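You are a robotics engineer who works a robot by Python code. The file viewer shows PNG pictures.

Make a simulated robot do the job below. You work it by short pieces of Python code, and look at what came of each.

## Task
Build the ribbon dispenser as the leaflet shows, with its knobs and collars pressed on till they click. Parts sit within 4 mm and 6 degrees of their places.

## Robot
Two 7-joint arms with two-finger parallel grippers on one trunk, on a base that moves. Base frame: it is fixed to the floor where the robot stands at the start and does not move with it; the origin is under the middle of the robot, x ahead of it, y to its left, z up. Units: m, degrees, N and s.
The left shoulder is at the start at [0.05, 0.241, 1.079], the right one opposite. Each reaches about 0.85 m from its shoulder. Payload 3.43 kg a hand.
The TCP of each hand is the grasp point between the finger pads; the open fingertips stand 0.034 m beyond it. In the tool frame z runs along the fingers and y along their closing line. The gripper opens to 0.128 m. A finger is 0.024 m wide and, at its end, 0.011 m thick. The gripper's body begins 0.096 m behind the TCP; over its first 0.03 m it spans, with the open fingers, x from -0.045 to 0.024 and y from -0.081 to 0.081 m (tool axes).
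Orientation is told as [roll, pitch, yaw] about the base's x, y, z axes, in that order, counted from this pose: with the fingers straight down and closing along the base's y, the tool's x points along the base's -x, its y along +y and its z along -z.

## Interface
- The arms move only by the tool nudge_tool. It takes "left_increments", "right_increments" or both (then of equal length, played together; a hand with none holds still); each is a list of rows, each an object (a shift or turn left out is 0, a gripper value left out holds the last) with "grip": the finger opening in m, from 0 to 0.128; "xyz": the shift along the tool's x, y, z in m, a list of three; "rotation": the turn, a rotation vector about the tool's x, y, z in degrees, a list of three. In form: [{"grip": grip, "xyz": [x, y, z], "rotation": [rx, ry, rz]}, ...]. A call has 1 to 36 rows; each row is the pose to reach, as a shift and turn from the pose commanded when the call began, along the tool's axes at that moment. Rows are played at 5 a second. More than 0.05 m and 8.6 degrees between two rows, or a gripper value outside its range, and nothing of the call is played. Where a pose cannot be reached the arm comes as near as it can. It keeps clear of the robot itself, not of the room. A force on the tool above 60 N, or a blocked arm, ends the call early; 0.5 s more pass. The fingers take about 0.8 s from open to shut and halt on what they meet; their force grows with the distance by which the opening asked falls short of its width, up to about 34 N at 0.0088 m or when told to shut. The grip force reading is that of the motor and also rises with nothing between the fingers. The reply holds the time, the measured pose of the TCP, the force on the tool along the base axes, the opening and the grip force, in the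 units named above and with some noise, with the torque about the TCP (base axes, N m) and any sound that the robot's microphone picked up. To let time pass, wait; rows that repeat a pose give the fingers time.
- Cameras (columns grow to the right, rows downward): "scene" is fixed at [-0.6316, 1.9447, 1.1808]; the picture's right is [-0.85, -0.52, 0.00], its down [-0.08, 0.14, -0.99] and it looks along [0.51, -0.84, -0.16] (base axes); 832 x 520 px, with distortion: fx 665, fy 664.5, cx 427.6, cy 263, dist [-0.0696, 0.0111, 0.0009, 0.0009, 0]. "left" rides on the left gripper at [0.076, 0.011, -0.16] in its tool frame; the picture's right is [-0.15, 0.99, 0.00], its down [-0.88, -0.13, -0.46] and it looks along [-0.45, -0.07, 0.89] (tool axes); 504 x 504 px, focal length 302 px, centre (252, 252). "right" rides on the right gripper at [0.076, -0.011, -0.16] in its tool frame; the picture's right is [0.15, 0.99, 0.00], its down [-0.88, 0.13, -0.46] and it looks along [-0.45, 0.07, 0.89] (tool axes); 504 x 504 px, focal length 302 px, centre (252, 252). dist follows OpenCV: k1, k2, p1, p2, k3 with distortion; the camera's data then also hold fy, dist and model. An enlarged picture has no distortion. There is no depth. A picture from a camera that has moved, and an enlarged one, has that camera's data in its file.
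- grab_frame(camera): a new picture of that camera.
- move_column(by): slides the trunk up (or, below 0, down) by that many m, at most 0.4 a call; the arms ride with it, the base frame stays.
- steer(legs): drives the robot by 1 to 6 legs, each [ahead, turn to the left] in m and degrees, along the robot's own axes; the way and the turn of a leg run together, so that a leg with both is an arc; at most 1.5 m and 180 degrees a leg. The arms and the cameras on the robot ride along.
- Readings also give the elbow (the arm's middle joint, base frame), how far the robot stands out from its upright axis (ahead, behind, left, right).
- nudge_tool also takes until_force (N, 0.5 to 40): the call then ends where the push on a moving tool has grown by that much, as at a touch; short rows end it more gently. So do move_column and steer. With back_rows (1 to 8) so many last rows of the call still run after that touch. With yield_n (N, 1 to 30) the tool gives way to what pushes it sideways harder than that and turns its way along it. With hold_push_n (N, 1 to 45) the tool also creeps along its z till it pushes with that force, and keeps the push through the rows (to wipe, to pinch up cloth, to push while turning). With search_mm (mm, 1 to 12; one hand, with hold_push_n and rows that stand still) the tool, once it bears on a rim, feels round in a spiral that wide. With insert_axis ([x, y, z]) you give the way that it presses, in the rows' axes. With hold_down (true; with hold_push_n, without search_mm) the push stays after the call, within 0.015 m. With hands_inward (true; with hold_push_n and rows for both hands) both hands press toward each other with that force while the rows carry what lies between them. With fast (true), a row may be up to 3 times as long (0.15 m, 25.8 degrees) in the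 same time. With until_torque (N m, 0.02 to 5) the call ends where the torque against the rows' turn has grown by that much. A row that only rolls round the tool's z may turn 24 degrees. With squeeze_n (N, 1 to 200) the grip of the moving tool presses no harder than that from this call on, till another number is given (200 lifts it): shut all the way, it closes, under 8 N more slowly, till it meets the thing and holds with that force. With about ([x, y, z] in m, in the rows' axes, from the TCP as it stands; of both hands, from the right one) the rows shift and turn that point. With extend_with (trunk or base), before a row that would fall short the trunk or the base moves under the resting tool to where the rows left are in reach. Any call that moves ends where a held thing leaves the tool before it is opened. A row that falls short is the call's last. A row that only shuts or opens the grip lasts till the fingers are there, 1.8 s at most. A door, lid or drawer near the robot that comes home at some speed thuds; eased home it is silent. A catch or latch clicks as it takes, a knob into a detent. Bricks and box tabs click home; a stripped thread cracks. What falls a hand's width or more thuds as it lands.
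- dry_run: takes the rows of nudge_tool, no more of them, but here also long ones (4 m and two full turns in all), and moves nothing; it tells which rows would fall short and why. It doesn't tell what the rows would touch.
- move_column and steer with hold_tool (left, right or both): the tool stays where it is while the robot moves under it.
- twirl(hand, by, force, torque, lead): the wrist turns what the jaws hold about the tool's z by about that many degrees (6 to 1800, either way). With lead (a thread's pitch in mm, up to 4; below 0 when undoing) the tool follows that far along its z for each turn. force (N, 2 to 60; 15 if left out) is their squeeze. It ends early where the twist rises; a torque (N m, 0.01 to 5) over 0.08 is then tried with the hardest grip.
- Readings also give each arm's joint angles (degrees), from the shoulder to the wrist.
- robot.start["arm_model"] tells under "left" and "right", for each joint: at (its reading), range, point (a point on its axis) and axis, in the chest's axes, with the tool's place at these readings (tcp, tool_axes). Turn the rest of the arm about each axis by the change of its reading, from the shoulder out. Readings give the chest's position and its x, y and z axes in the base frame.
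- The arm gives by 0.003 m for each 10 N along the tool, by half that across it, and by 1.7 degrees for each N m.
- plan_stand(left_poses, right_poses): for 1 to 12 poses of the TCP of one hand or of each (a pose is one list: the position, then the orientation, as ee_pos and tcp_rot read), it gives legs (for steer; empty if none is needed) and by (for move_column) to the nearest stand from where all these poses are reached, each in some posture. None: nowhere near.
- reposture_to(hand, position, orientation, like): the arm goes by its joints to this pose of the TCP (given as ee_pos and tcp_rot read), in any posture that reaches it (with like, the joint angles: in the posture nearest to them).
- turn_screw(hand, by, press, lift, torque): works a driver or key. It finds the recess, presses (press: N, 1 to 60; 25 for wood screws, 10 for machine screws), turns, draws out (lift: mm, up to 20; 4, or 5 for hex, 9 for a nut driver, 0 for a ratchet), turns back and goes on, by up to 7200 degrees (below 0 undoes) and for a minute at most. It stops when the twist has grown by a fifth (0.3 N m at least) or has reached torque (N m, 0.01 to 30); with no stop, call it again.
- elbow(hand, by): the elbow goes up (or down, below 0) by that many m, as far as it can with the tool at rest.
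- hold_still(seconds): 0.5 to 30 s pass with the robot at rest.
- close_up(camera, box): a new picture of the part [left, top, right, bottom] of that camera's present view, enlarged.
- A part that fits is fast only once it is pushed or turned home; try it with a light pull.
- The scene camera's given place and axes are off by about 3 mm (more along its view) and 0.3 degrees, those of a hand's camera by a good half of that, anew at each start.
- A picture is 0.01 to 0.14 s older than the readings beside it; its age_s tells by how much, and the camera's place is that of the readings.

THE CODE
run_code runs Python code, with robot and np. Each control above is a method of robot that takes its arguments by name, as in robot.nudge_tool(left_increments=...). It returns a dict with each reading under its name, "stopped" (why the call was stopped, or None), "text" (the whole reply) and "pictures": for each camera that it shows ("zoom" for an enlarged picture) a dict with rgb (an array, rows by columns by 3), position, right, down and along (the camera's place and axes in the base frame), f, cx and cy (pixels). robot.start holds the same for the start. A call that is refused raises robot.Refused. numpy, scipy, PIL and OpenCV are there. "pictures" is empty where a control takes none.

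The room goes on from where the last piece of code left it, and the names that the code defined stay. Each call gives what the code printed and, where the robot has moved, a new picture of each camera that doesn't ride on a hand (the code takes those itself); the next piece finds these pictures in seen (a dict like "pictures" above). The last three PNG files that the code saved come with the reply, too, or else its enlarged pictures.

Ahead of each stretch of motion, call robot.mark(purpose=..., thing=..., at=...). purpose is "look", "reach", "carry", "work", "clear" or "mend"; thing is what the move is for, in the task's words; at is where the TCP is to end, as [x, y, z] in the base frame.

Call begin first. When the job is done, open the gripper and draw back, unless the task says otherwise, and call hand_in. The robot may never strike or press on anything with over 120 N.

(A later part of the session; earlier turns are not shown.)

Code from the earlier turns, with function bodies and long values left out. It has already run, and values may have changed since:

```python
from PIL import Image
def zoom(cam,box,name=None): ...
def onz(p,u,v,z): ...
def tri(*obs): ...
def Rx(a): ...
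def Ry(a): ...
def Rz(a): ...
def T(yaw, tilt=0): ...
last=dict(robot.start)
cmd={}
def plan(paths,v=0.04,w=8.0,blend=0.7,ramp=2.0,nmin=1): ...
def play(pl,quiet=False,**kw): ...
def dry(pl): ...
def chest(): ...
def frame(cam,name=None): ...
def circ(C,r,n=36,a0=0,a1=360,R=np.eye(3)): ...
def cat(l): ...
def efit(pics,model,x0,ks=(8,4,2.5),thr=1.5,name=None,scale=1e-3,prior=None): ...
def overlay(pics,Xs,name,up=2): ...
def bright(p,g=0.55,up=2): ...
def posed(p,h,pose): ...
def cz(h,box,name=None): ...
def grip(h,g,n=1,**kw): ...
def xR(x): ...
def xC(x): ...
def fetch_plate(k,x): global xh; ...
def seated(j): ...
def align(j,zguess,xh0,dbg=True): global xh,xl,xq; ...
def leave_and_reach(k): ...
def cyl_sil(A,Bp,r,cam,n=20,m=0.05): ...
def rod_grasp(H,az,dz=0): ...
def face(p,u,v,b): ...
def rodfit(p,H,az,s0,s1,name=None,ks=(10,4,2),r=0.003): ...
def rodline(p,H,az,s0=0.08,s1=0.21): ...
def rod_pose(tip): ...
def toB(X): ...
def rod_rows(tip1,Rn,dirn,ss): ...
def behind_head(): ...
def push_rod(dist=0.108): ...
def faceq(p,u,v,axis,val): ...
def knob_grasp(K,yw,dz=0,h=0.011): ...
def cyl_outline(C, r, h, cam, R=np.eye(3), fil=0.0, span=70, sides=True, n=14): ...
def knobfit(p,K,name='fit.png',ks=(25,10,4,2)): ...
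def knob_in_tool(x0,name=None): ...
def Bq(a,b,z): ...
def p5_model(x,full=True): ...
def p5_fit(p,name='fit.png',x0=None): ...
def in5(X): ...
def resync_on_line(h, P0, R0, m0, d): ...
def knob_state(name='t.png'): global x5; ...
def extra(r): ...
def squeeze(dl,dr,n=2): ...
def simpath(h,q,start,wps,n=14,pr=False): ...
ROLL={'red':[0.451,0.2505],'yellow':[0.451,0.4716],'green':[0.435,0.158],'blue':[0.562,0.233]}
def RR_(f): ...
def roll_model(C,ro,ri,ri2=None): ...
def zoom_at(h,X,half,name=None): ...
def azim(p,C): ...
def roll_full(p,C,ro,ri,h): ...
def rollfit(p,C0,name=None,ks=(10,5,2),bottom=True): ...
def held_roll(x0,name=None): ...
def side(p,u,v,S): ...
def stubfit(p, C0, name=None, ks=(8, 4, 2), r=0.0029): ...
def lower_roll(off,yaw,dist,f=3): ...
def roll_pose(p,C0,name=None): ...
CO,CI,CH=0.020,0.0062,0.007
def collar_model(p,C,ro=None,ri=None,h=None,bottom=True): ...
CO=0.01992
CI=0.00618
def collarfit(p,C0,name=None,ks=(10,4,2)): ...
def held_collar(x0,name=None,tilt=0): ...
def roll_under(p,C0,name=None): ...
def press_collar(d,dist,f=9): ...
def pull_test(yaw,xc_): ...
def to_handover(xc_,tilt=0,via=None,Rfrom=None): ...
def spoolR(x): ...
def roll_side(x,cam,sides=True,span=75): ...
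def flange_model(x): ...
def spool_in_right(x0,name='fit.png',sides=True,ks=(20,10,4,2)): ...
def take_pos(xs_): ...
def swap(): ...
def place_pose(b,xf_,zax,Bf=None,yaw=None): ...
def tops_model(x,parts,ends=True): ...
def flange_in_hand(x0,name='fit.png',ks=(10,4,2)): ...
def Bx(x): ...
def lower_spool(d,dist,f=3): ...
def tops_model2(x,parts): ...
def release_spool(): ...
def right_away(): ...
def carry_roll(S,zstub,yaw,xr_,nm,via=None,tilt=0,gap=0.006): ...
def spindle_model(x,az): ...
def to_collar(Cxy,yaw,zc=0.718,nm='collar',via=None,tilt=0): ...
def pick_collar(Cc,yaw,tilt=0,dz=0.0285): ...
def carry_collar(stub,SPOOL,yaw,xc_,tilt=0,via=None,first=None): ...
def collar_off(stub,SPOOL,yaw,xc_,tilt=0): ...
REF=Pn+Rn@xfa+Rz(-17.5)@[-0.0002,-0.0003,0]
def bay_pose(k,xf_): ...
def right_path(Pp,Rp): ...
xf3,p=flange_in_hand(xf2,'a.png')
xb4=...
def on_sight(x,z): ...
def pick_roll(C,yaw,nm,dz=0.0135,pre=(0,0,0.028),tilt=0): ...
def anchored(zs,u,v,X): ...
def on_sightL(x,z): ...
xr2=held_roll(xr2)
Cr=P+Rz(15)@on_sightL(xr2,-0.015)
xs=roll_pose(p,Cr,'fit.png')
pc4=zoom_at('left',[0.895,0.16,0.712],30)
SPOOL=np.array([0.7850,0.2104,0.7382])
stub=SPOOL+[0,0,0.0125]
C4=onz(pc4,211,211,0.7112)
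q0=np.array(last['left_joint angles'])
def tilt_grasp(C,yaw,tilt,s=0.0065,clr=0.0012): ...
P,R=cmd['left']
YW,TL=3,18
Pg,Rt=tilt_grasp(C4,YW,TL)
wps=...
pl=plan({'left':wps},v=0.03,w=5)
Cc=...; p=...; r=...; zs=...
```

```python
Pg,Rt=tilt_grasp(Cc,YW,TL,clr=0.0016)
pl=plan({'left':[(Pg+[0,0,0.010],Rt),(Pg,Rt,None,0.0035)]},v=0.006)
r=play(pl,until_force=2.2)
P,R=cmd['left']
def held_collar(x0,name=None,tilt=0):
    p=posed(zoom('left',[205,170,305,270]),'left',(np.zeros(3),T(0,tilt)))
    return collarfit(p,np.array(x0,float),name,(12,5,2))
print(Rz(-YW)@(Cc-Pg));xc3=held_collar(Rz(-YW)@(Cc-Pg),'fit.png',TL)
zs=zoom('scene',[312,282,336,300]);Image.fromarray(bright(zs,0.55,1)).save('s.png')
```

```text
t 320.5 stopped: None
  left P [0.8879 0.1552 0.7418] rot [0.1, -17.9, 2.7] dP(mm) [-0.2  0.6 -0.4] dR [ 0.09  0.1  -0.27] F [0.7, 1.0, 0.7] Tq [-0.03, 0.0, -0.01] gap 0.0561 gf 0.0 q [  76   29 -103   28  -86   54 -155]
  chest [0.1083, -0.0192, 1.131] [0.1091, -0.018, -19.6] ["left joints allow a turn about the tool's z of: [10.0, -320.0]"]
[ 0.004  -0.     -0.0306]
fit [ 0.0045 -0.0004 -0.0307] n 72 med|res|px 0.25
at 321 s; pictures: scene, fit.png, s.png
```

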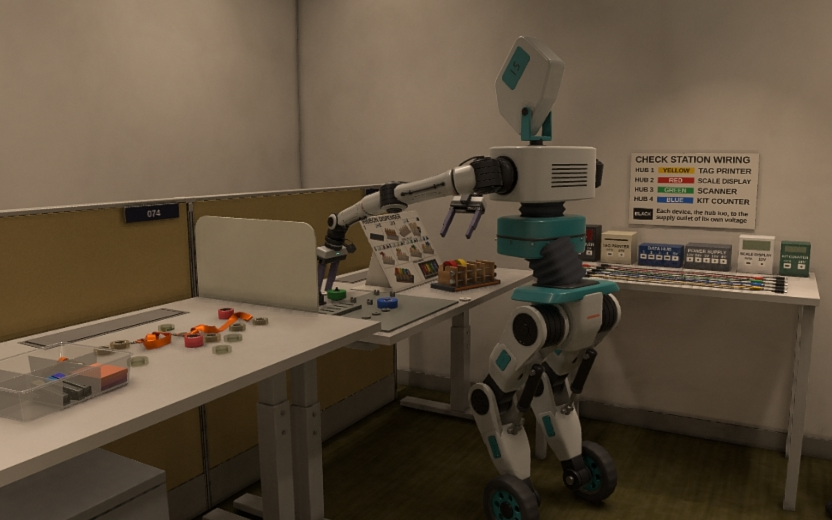

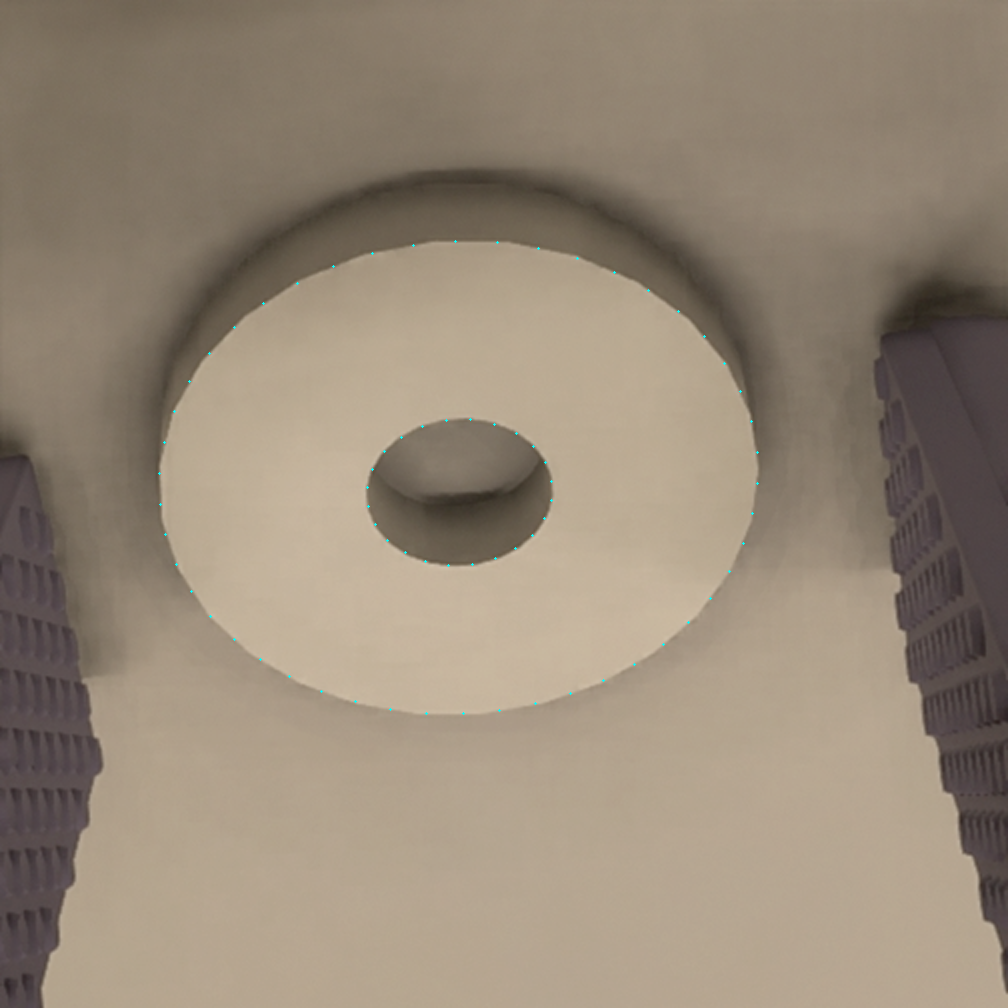

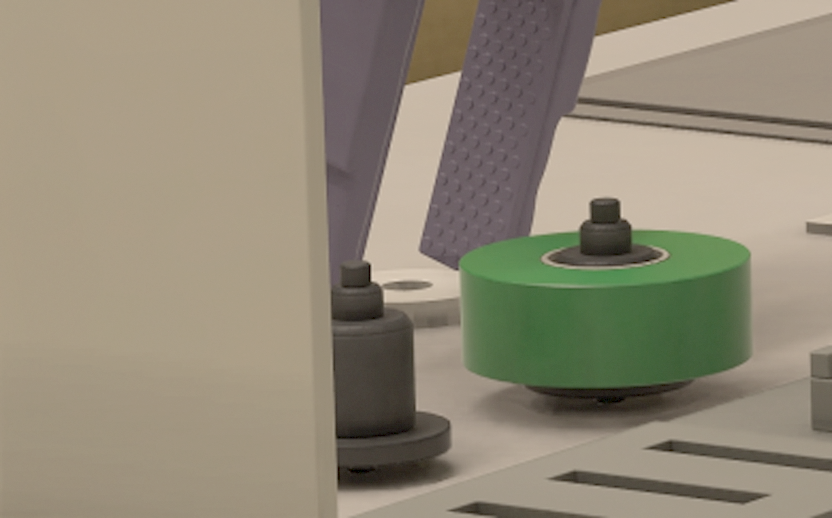

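```python
r=grip('left',0.0)
xc3=held_collar(xc3,None,TL)
def collar_tilt(xc,tilt,name='fit.png'):
    p=posed(zoom('left',[205,170,305,270]),'left',(np.zeros(3),T(0,tilt)))
    def m(x,i):
        Rc=Rx(x[3]*1000)@Ry(x[4]*1000);return cat([circ(x[:3],CO,48,R=Rc),circ(x[:3],CI,24,R=Rc)])
    return efit([p],m,[*xc,0,0],ks=(8,4,2),name=name)
collar_tilt(xc3,TL)
```

```text
t 321.5 stopped: None
  left P [0.8879 0.1551 0.7417] rot [0.0, -17.9, 2.7] dP(mm) [-0.2  0.5 -0.5] dR [-0.   0.1 -0.3] F [0.3, 0.3, -0.3] Tq [0.03, -0.02, -0.04] gap 0.0377 gf 33.8 q [  76   29 -103   28  -86   54 -155]
  chest [0.1083, -0.0192, 1.131] [0.1091, -0.018, -19.6] ["left joints allow a turn about the tool's z of: [10.0, -320.0]"]
fit [ 0.0043 -0.0003 -0.0304] n 71 med|res|px 0.25
fit [ 0.0047 -0.0003 -0.0309 -0.0001 -0.0003] n 70 med|res|px 0.25
at 322 s; pictures: scene, fit.png
```

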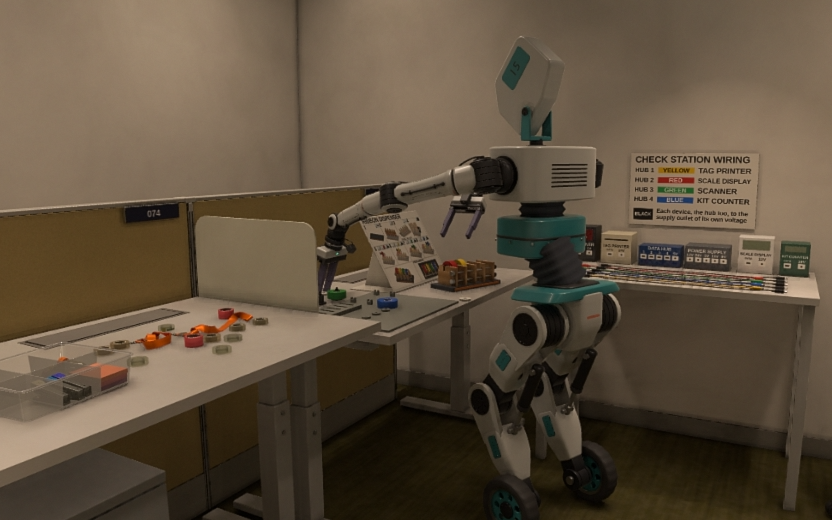

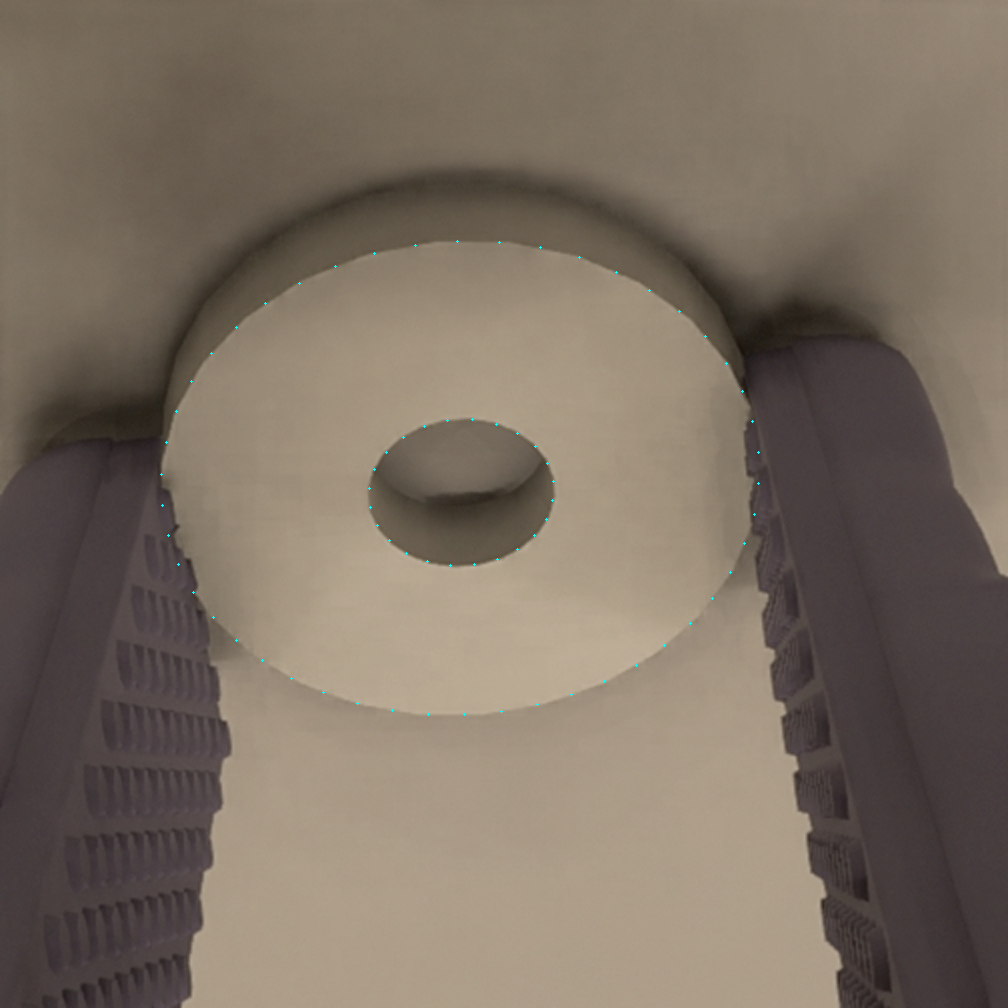

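```python
P,R=cmd['left']
off,xc3=carry_collar(stub,SPOOL,YW,xc3,TL,first=[(P+[-0.001,0,0.025],R,None,0.012),(P+[-0.016,0.008,0.065],R,None,0.022)])
collar_tilt(xc3,TL,'a.png')
zs=zoom('scene',[316,276,356,306]);Image.fromarray(bright(zs,0.55,1)).save('s.png')
```

```text
11 rows; every row is in reach
t 324.1 stopped: None
  left P [0.7798 0.21   0.7913] rot [0.0, -17.9, 2.7] dP(mm) [-0.9 -0.4 -0.8] dR [-0.   0.1 -0.3] F [-0.4, 0.4, 0.5] Tq [-0.02, -0.01, -0.03] gap 0.0377 gf 34.4 q [  89   61 -110   83 -103   57 -129]
  chest [0.1083, -0.0192, 1.131] [0.1091, -0.018, -19.6] ["left joints allow a turn about the tool's z of: [40.0, -300.0]"]
fit [ 0.0044 -0.0003 -0.0306] n 68 med|res|px 0.19
fit [0.7866 0.2109 0.7382] n 42 med|res|px 0.14
stub top from collar top centre [  1.5085   0.5178 -10.8121] scene right -1.557614314163818
fit [ 0.0047 -0.0003 -0.0309 -0.0001 -0.0003] n 67 med|res|px 0.22
at 324 s; pictures: scene, fit.png, a.png, s.png
```

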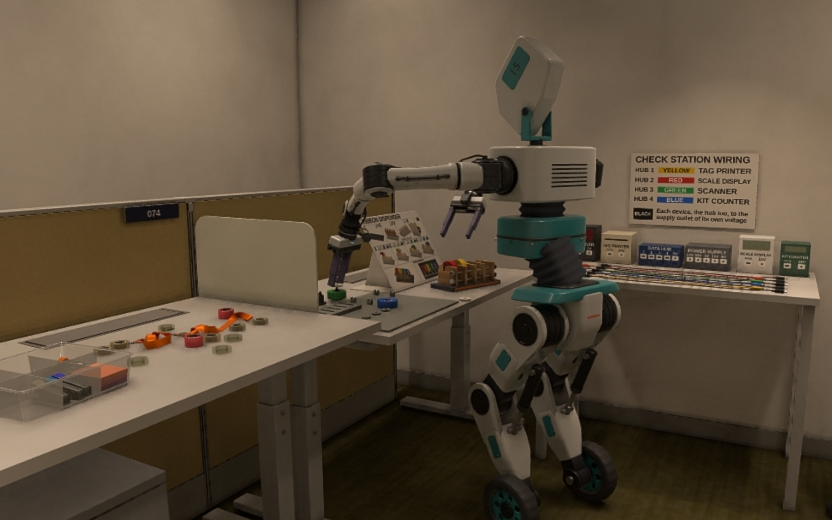

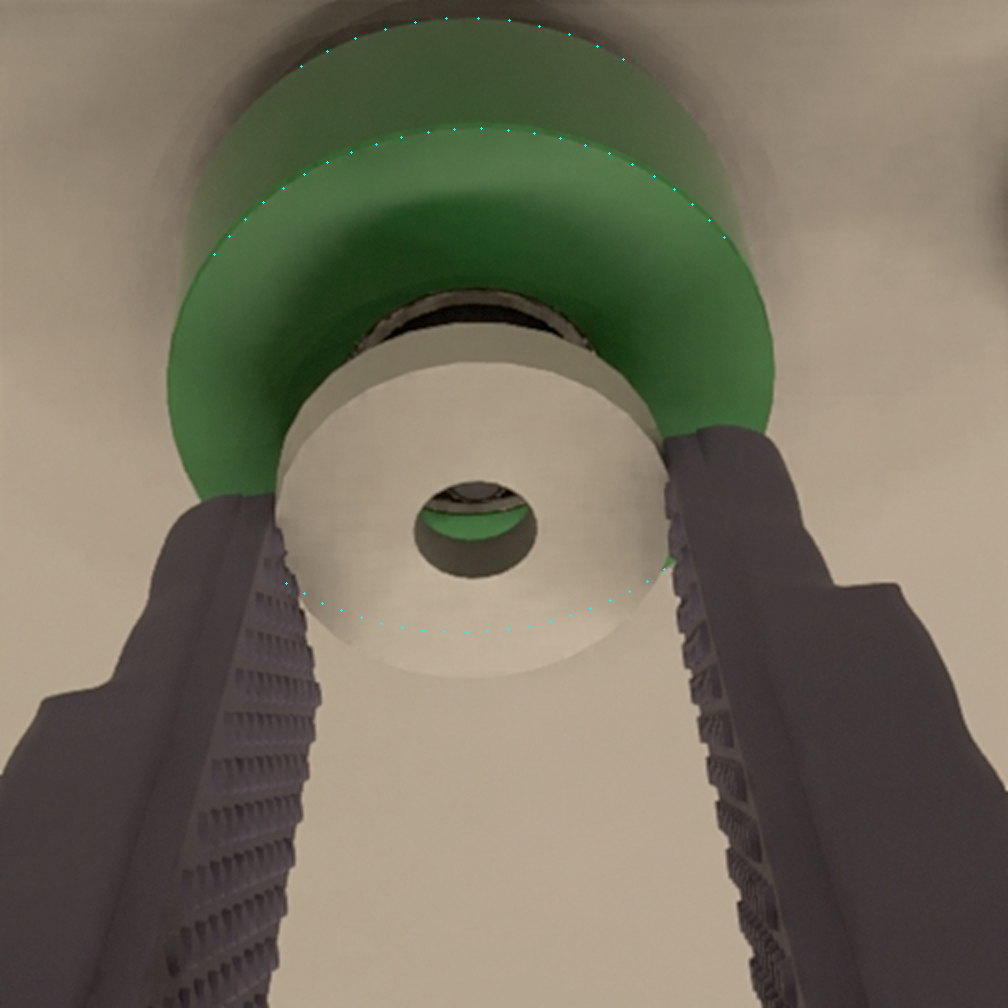

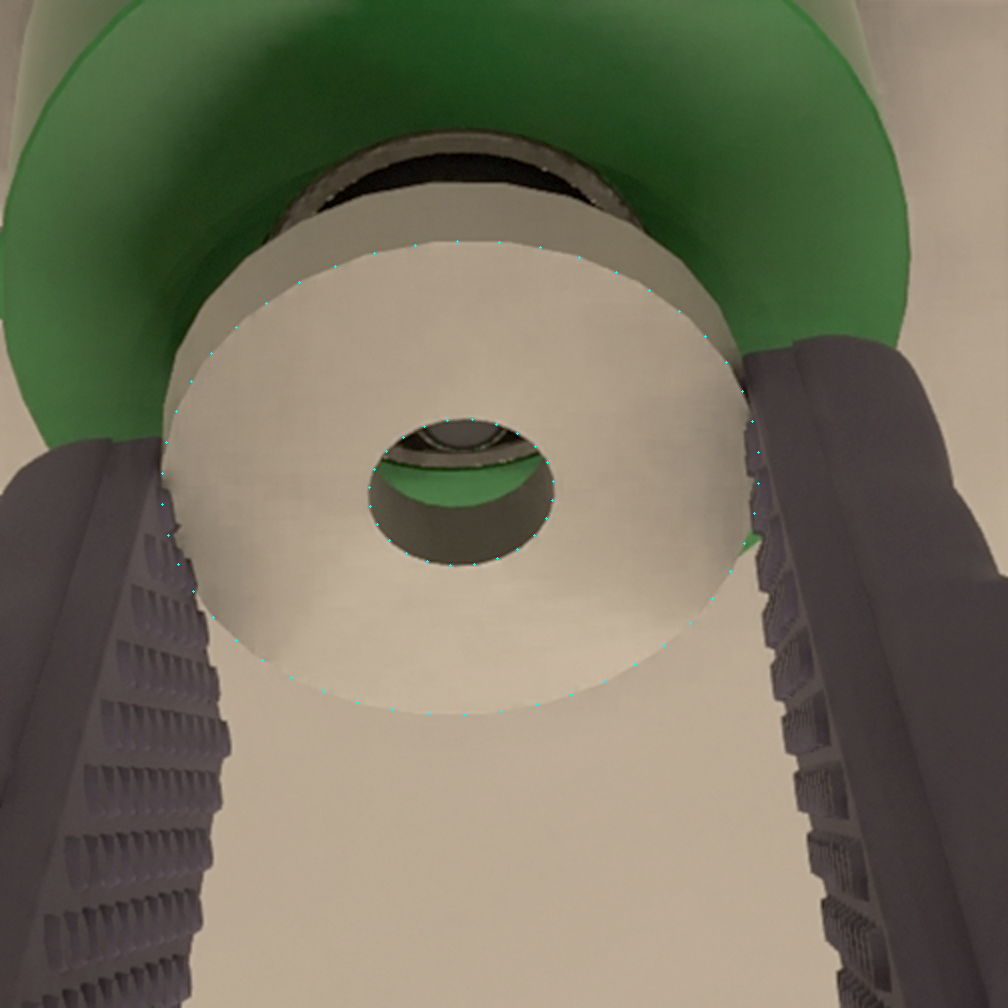

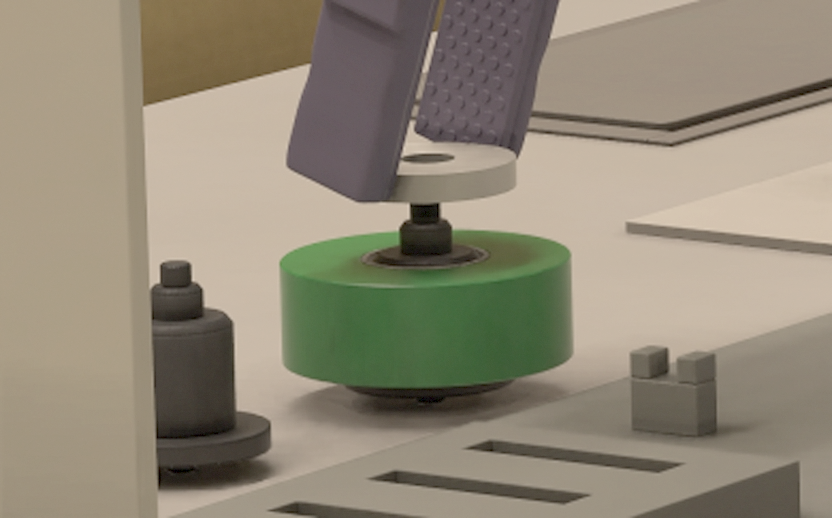

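```python
p=cz('left',[205,170,305,270]);P,R=cmd['left'];Ct=P+Rz(YW)@xc3
za=anchored(zs,427.7,158,Ct)
st,e=tri((p,231.8,207.5),(za,425,203));print((st-Ct)*1000,e)
p2=cz('left',[230,195,272,237])
overlay([p2],[np.vstack([circ(st,0.003,24)[0],circ(st-[0,0,0.0005],0.0035,24)[0],circ(Ct,CI,40)[0],circ(Ct-[0,0,CH],CI,40)[0]])],'fit.png')
```

```text
[  1.0803   0.396  -10.3234] [0.3, 0.3]
at 324 s; pictures: fit.png
```

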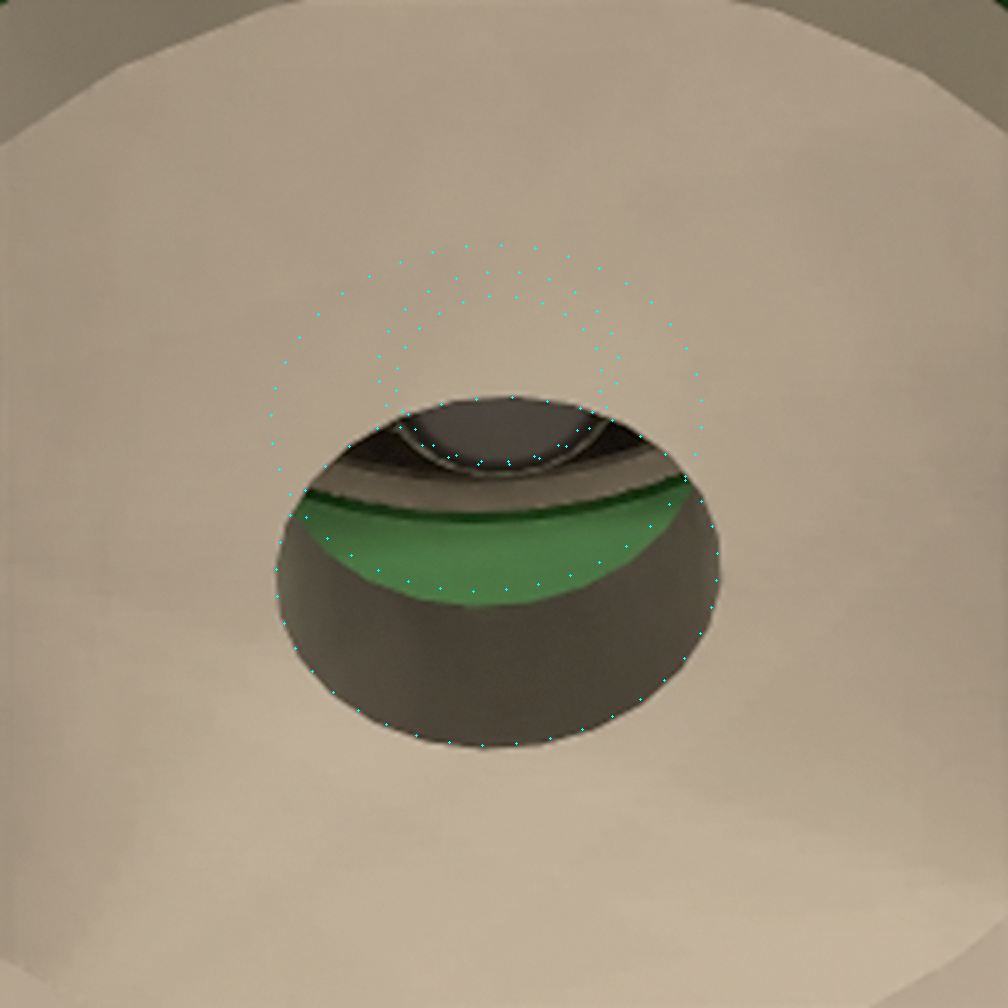

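```python
r=press_collar(np.array([0.0009,0.00035,0]),0.0150)
zs=zoom('scene',[316,276,356,306]);Image.fromarray(bright(zs,0.55,1)).save('s.png')
p=cz('left',[180,140,330,290],'z.png')
collar_tilt(xc3,TL,'a.png')
```

```text
t 326.3 stopped: None
  left P [0.7816 0.2113 0.7766] rot [0.0, -18.0, 2.7] dP(mm) [0.  0.5 1.9] dR [-0.   0.  -0.3] F [-1.1, 0.6, 5.7] Tq [0.0, 0.06, 0.0] gap 0.0377 gf 34.2 q [  90   59 -114   81 -102   54 -128]
  chest [0.1075, -0.0185, 1.1275] [0.1091, -0.018, -19.6] ["left joints allow a turn about the tool's z of: [40.0, -300.0]", 'heard: snap']
sank 14.700000000000045 ['heard: snap']
fit [ 0.0047 -0.0003 -0.031  -0.0002 -0.0002] n 66 med|res|px 0.15
at 326 s; pictures: scene, s.png, z.png, a.png
```

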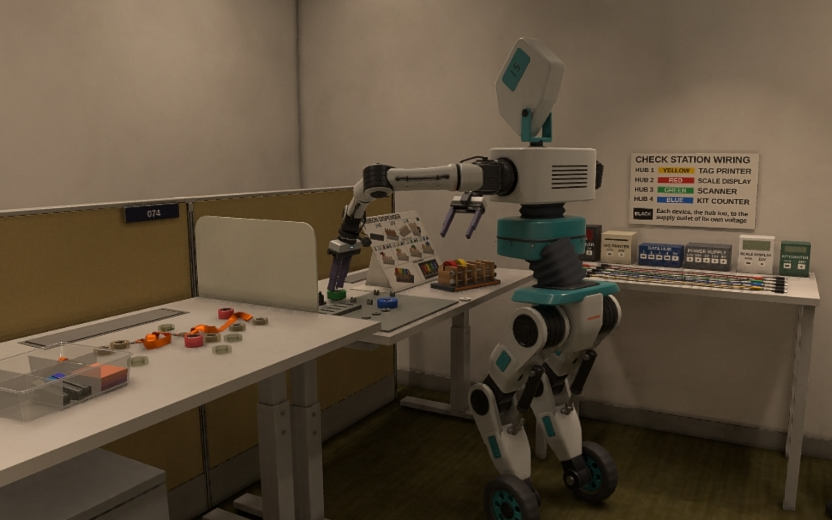

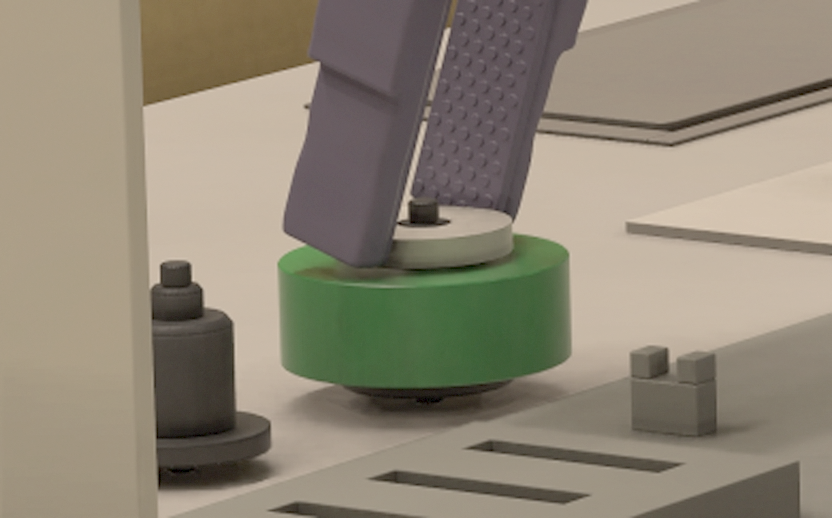

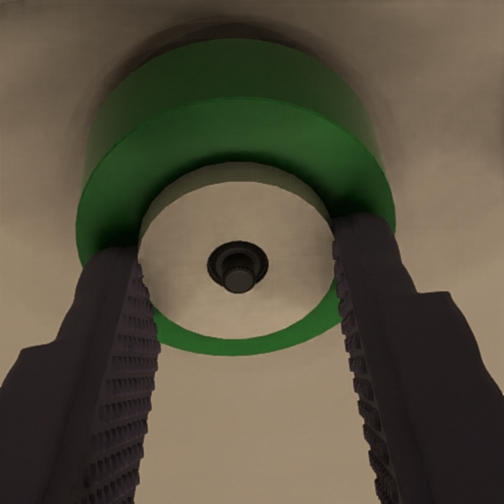

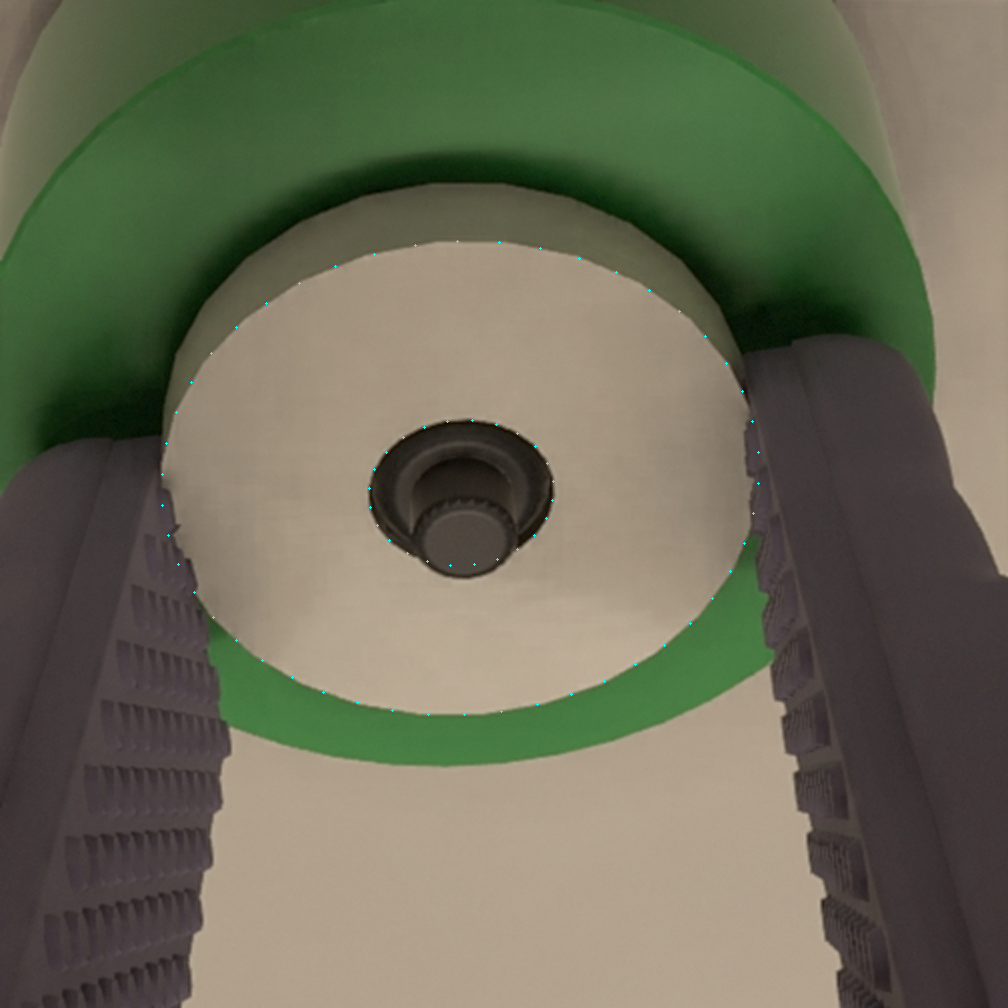

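```python
ok=pull_test(YW,xc3);print(ok)
if ok:
    H=np.array([0.595,-0.045,0.87])
    r=to_handover(xc3,TL)
    xs_,p=spool_in_right([-0.004,0.0036,0.083,0,0],'a.png',ks=(30,15,8,4,2))
    frame('right','r.png')
```

```text
fit [0.7861 0.2104 0.7561] n 37 med|res|px 0.38
roll top below collar top [-0.0663  0.3161  8.0146] F [-0.1, 0.8, 0.8] gap 0.0377 []
True
15 rows; every row is in reach
t 331.2 stopped: None
  left P [ 0.5907 -0.0087  0.9055] rot [-46.3, -12.6, 12.8] dP(mm) [ 0.1  0.2 -0.2] dR [ 0.13  0.05 -0.11] F [0.2, -0.1, -0.2] Tq [0.03, -0.01, -0.01] gap 0.0377 gf 34.1 q [  93   74 -108  131 -116   32  -85]
  right P [ 0.5972 -0.1013  0.9243] rot [-0.2, -45.0, 89.9] dP(mm) [ 2.2 -0.4 -1.6] dR [-0.   -0.14 -0.24] F [-0.1, -0.4, -0.1] Tq [-0.04, 0.0, 0.03] gap 0.0898 gf 0.0 q [  95   14 -106   69  -36   57  106]
  chest [0.1102, -0.0185, 1.1322] [0.1091, -0.018, -19.6] ["left joints allow a turn about the tool's z of: [90.0, -260.0]", "right joints allow a turn about the tool's z of: [90.0, -290.0]"]
fit [-0.0041  0.0035  0.0837  0.0007 -0.0001] n 76 med|res|px 0.69
at 331 s; pictures: scene, fit.png, a.png, r.png
```

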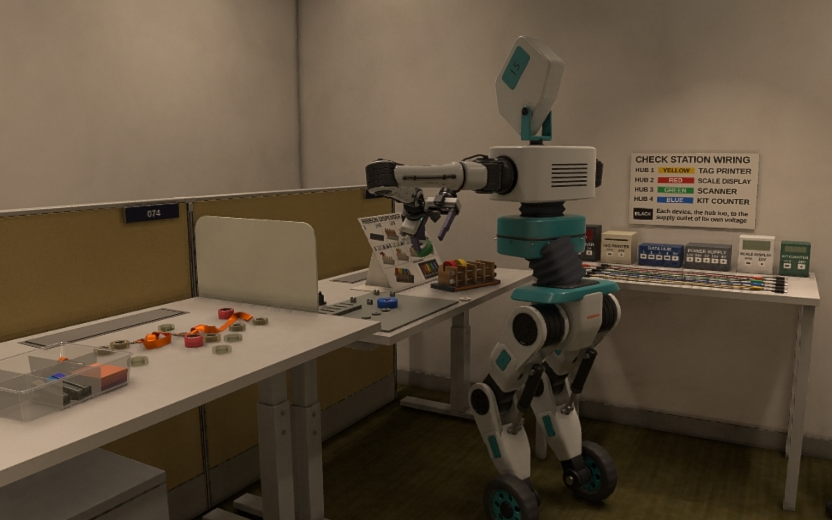

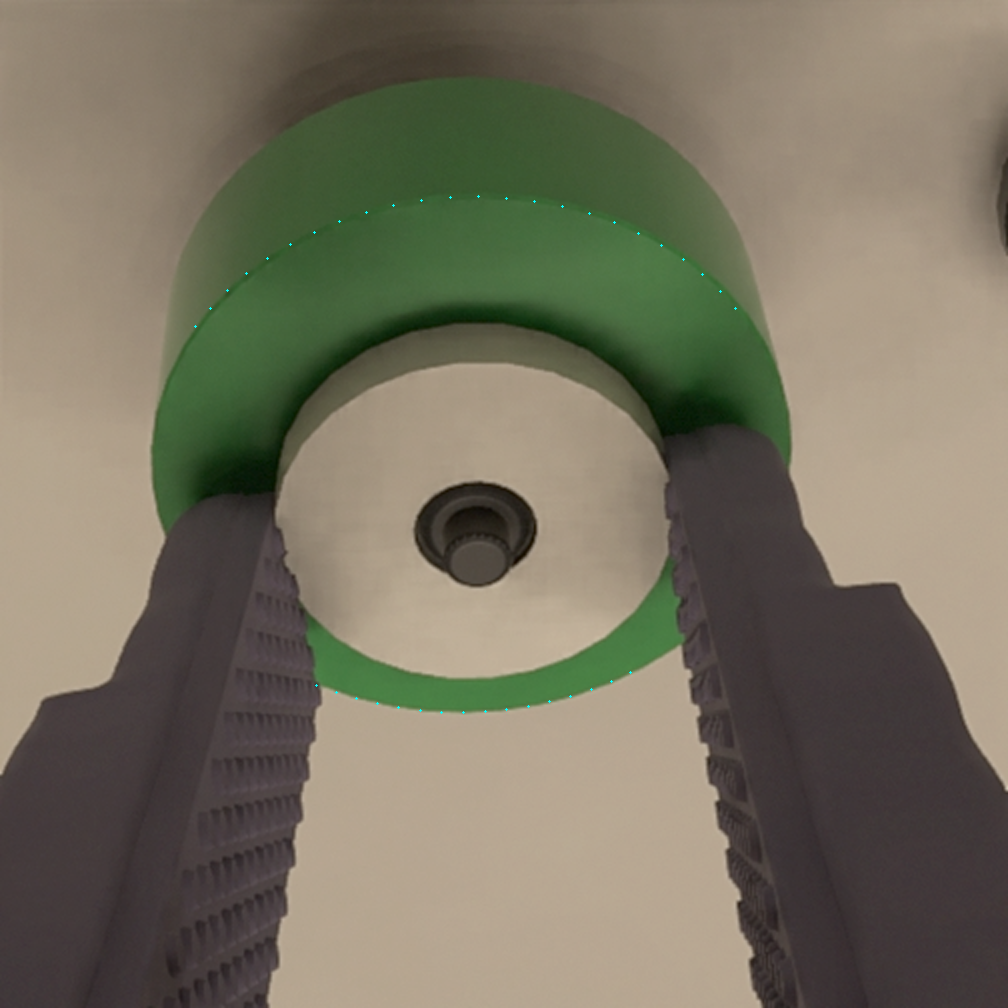

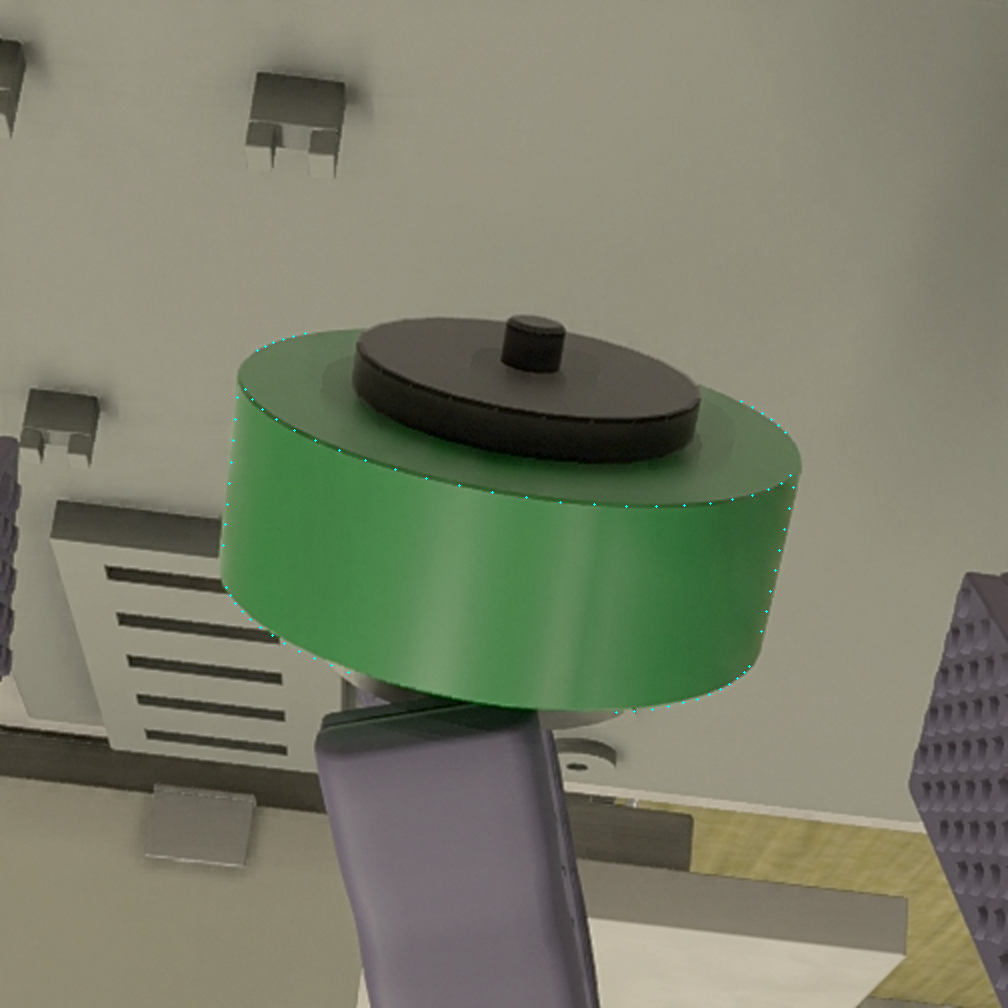

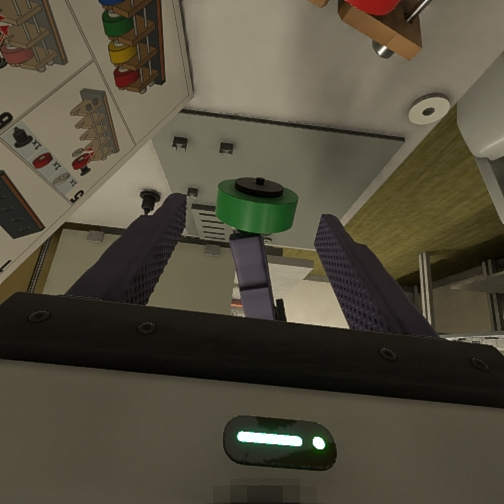

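```python
xs_,p=take_pos(xs_)
print(last['left_force'],last['right_force'])
if abs(xs_[0])<0.002 and abs(xs_[1])<0.0015 and abs(xs_[2]-0.024)<0.003:
    ok=swap();print(ok)
    xf4,p=flange_in_hand(xf3,'a.png')
    xs2=efit([p],lambda x,i:roll_side(x,p['position'],True),xs_,ks=(8,4,2),name='fit.png')
    print(on_sight(xf4,xs2[2]+0.0008))
```

```text
t 333.1 stopped: None
  right P [ 0.594  -0.0566  0.8855] rot [-0.2, -45.0, 90.0] dP(mm) [ 2.5 -0.2 -1.8] dR [-0.   -0.14 -0.14] F [-0.1, -0.7, 0.3] Tq [-0.02, 0.0, -0.02] gap 0.0898 gf 0.1 q [  91    8 -108   68  -38   51  108]
  chest [0.11, -0.0185, 1.1322] [0.1091, -0.018, -19.6] ["right joints allow a turn about the tool's z of: [90.0, -290.0]"]
fit [ 0.0011  0.0008  0.023  -0.0002  0.0001] n 69 med|res|px 0.32
[0.4, -0.1, -1.3] [-0.1, -0.7, 0.3]
t 334.3 stopped: None
  right P [ 0.594  -0.0567  0.8853] rot [-0.2, -44.9, 90.1] dP(mm) [ 2.5 -0.3 -2. ] dR [-0.1  -0.14 -0.04] F [0.1, -0.1, 0.1] Tq [-0.01, 0.01, -0.01] gap 0.0649 gf 33.8 q [  91    8 -108   68  -38   51  108]
  chest [0.11, -0.0185, 1.1322] [0.1091, -0.018, -19.6] ["right joints allow a turn about the tool's z of: [90.0, -290.0]"]
left F [0.8, -1.6, -0.2]
right F [0.2, 0.4, -0.7] []
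True
fit [0.0208 0.001  0.0144 0.0025 0.0021] n 55 med|res|px 0.56
fit [ 0.0007 -0.      0.023  -0.     -0.    ] n 74 med|res|px 0.31
[0.018  0.0017 0.0238]
at 335 s; pictures: scene, a.png, fit.png
```

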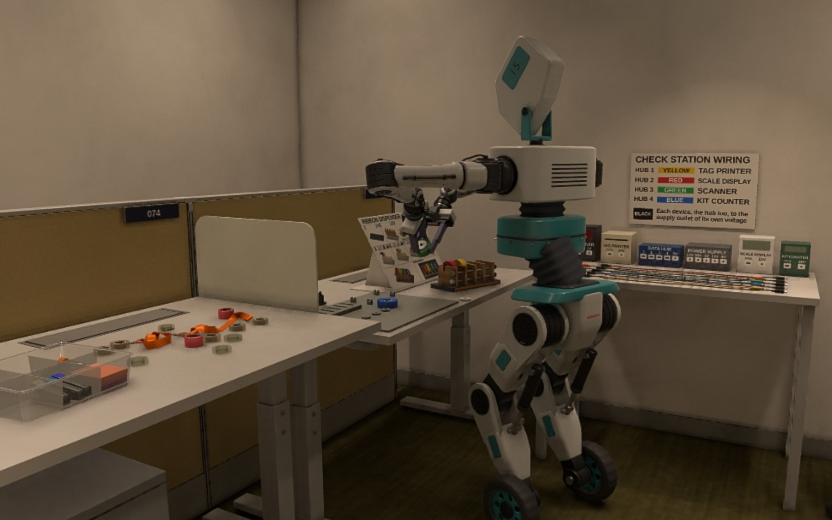

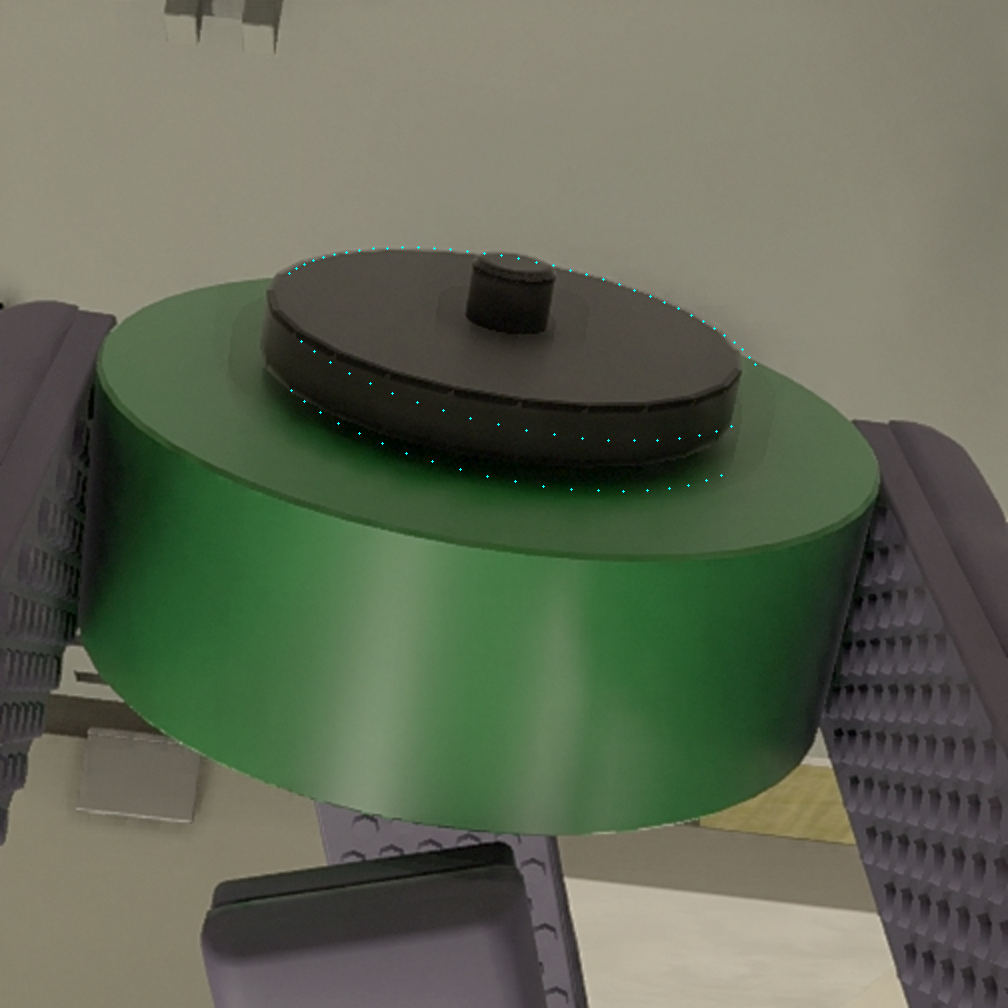

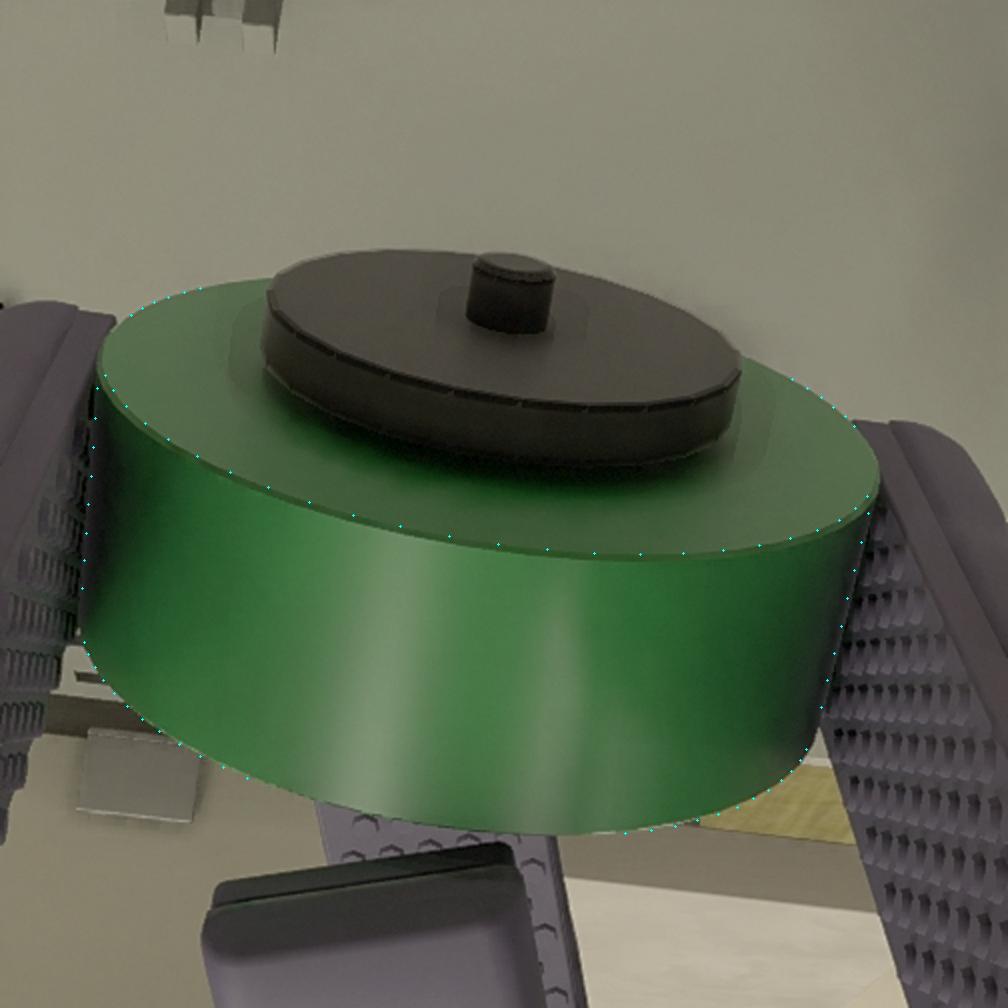

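```python
xf4,p=flange_in_hand([0.019,0.0005,0.0238,0,0],'a.png',ks=(5,3,2))
xfg=on_sight(xf4,0.0238);print(xfg)
assert abs(xfg[0]-0.0189)<0.001 and abs(xfg[1])<0.001
REF=REF+Rz(-17.5)@[0,-0.0004,0.0005]
Pp,Rp=bay_pose(2,xfg)
PL,RLc=cmd['left'];Bl=np.array(ROLL['blue']);hv=np.r_[Bl,0.788]
wl=[(PL-0.045*(Rx(-45)@T(0))[:,2],RLc,None,0.028),([0.58,0.15,0.88],T(10),0.086),(hv+[0,-0.008,0.035],T(15)),(hv,T(15),None,0.015)]
pl=plan({'right':right_path(Pp,Rp),'left':wl},v=0.035,w=7.5,ramp=2.5)
r=dry(pl)
if 'every row is in reach' in r['text']:
    robot.mark(purpose='carry',thing='green spool',at=[float(v) for v in Pp-[0,0,0.0425]])
    r=play(pl)
    xf4,p=flange_in_hand(xf4,'a.png',ks=(5,3,2))
    pz=cz('right',[170,130,340,310])
    xb5=efit([pz],lambda x,i:tops_model(x,[(2,-0.0498),(4,-0.035)],False),xb4,ks=(14,8,4,2),name='fit.png',prior=lambda x:np.array([x[4]*3000,x[5]*3000]))
    xfg=on_sight(xf4,0.0238);print(xfg)
    P,R=cmd['right'];print('flange in base',xR(xb5).T@(P+R@xfg-xC(xb5))*1000)
    zs=zoom('scene',[450,244,490,279],'s.png')
```

```text
fit [ 0.0188  0.0001  0.0249 -0.0001  0.0001] n 58 med|res|px 0.12
[0.0192 0.0001 0.0238]
30 rows; every row is in reach
t 341.4 stopped: None
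  right P [ 0.5305 -0.267   0.8408] rot [0.2, 0.2, -107.8] dP(mm) [ 2.1 -1.9 -2.3] dR [ 0.13 -0.25 -0.28] F [0.1, -0.5, -1.1] Tq [-0.01, -0.03, 0.01] gap 0.0646 gf 34.2 q [  97   23 -110   90  -83   73  -27]
  left P [0.5611 0.2333 0.7874] rot [0.1, 0.0, 14.8] dP(mm) [-0.9  0.3 -0.6] dR [ 0.1   0.03 -0.2 ] F [0.3, 1.2, -0.1] Tq [0.0, 0.0, 0.0] gap 0.086 gf 0.1 q [  90   84 -111  119 -101   71 -108]
  chest [0.1087, -0.0176, 1.131] [0.1091, -0.018, -19.6] ["left joints allow a turn about the tool's z of: [60.0, -280.0]", "right joints allow a turn about the tool's z of: [200.0, -140.0]"]
fit [ 0.0196 -0.0001  0.0218  0.0004  0.0006] n 74 med|res|px 0.46
fit [ 0.5226 -0.2377 -0.0172  0.722  -0.0007 -0.0001] n 84 med|res|px 0.17
[ 0.019  -0.      0.0238]
flange in base [13.795  -6.5964 97.1918]
at 341 s; pictures: scene, a.png, fit.png, s.png
```

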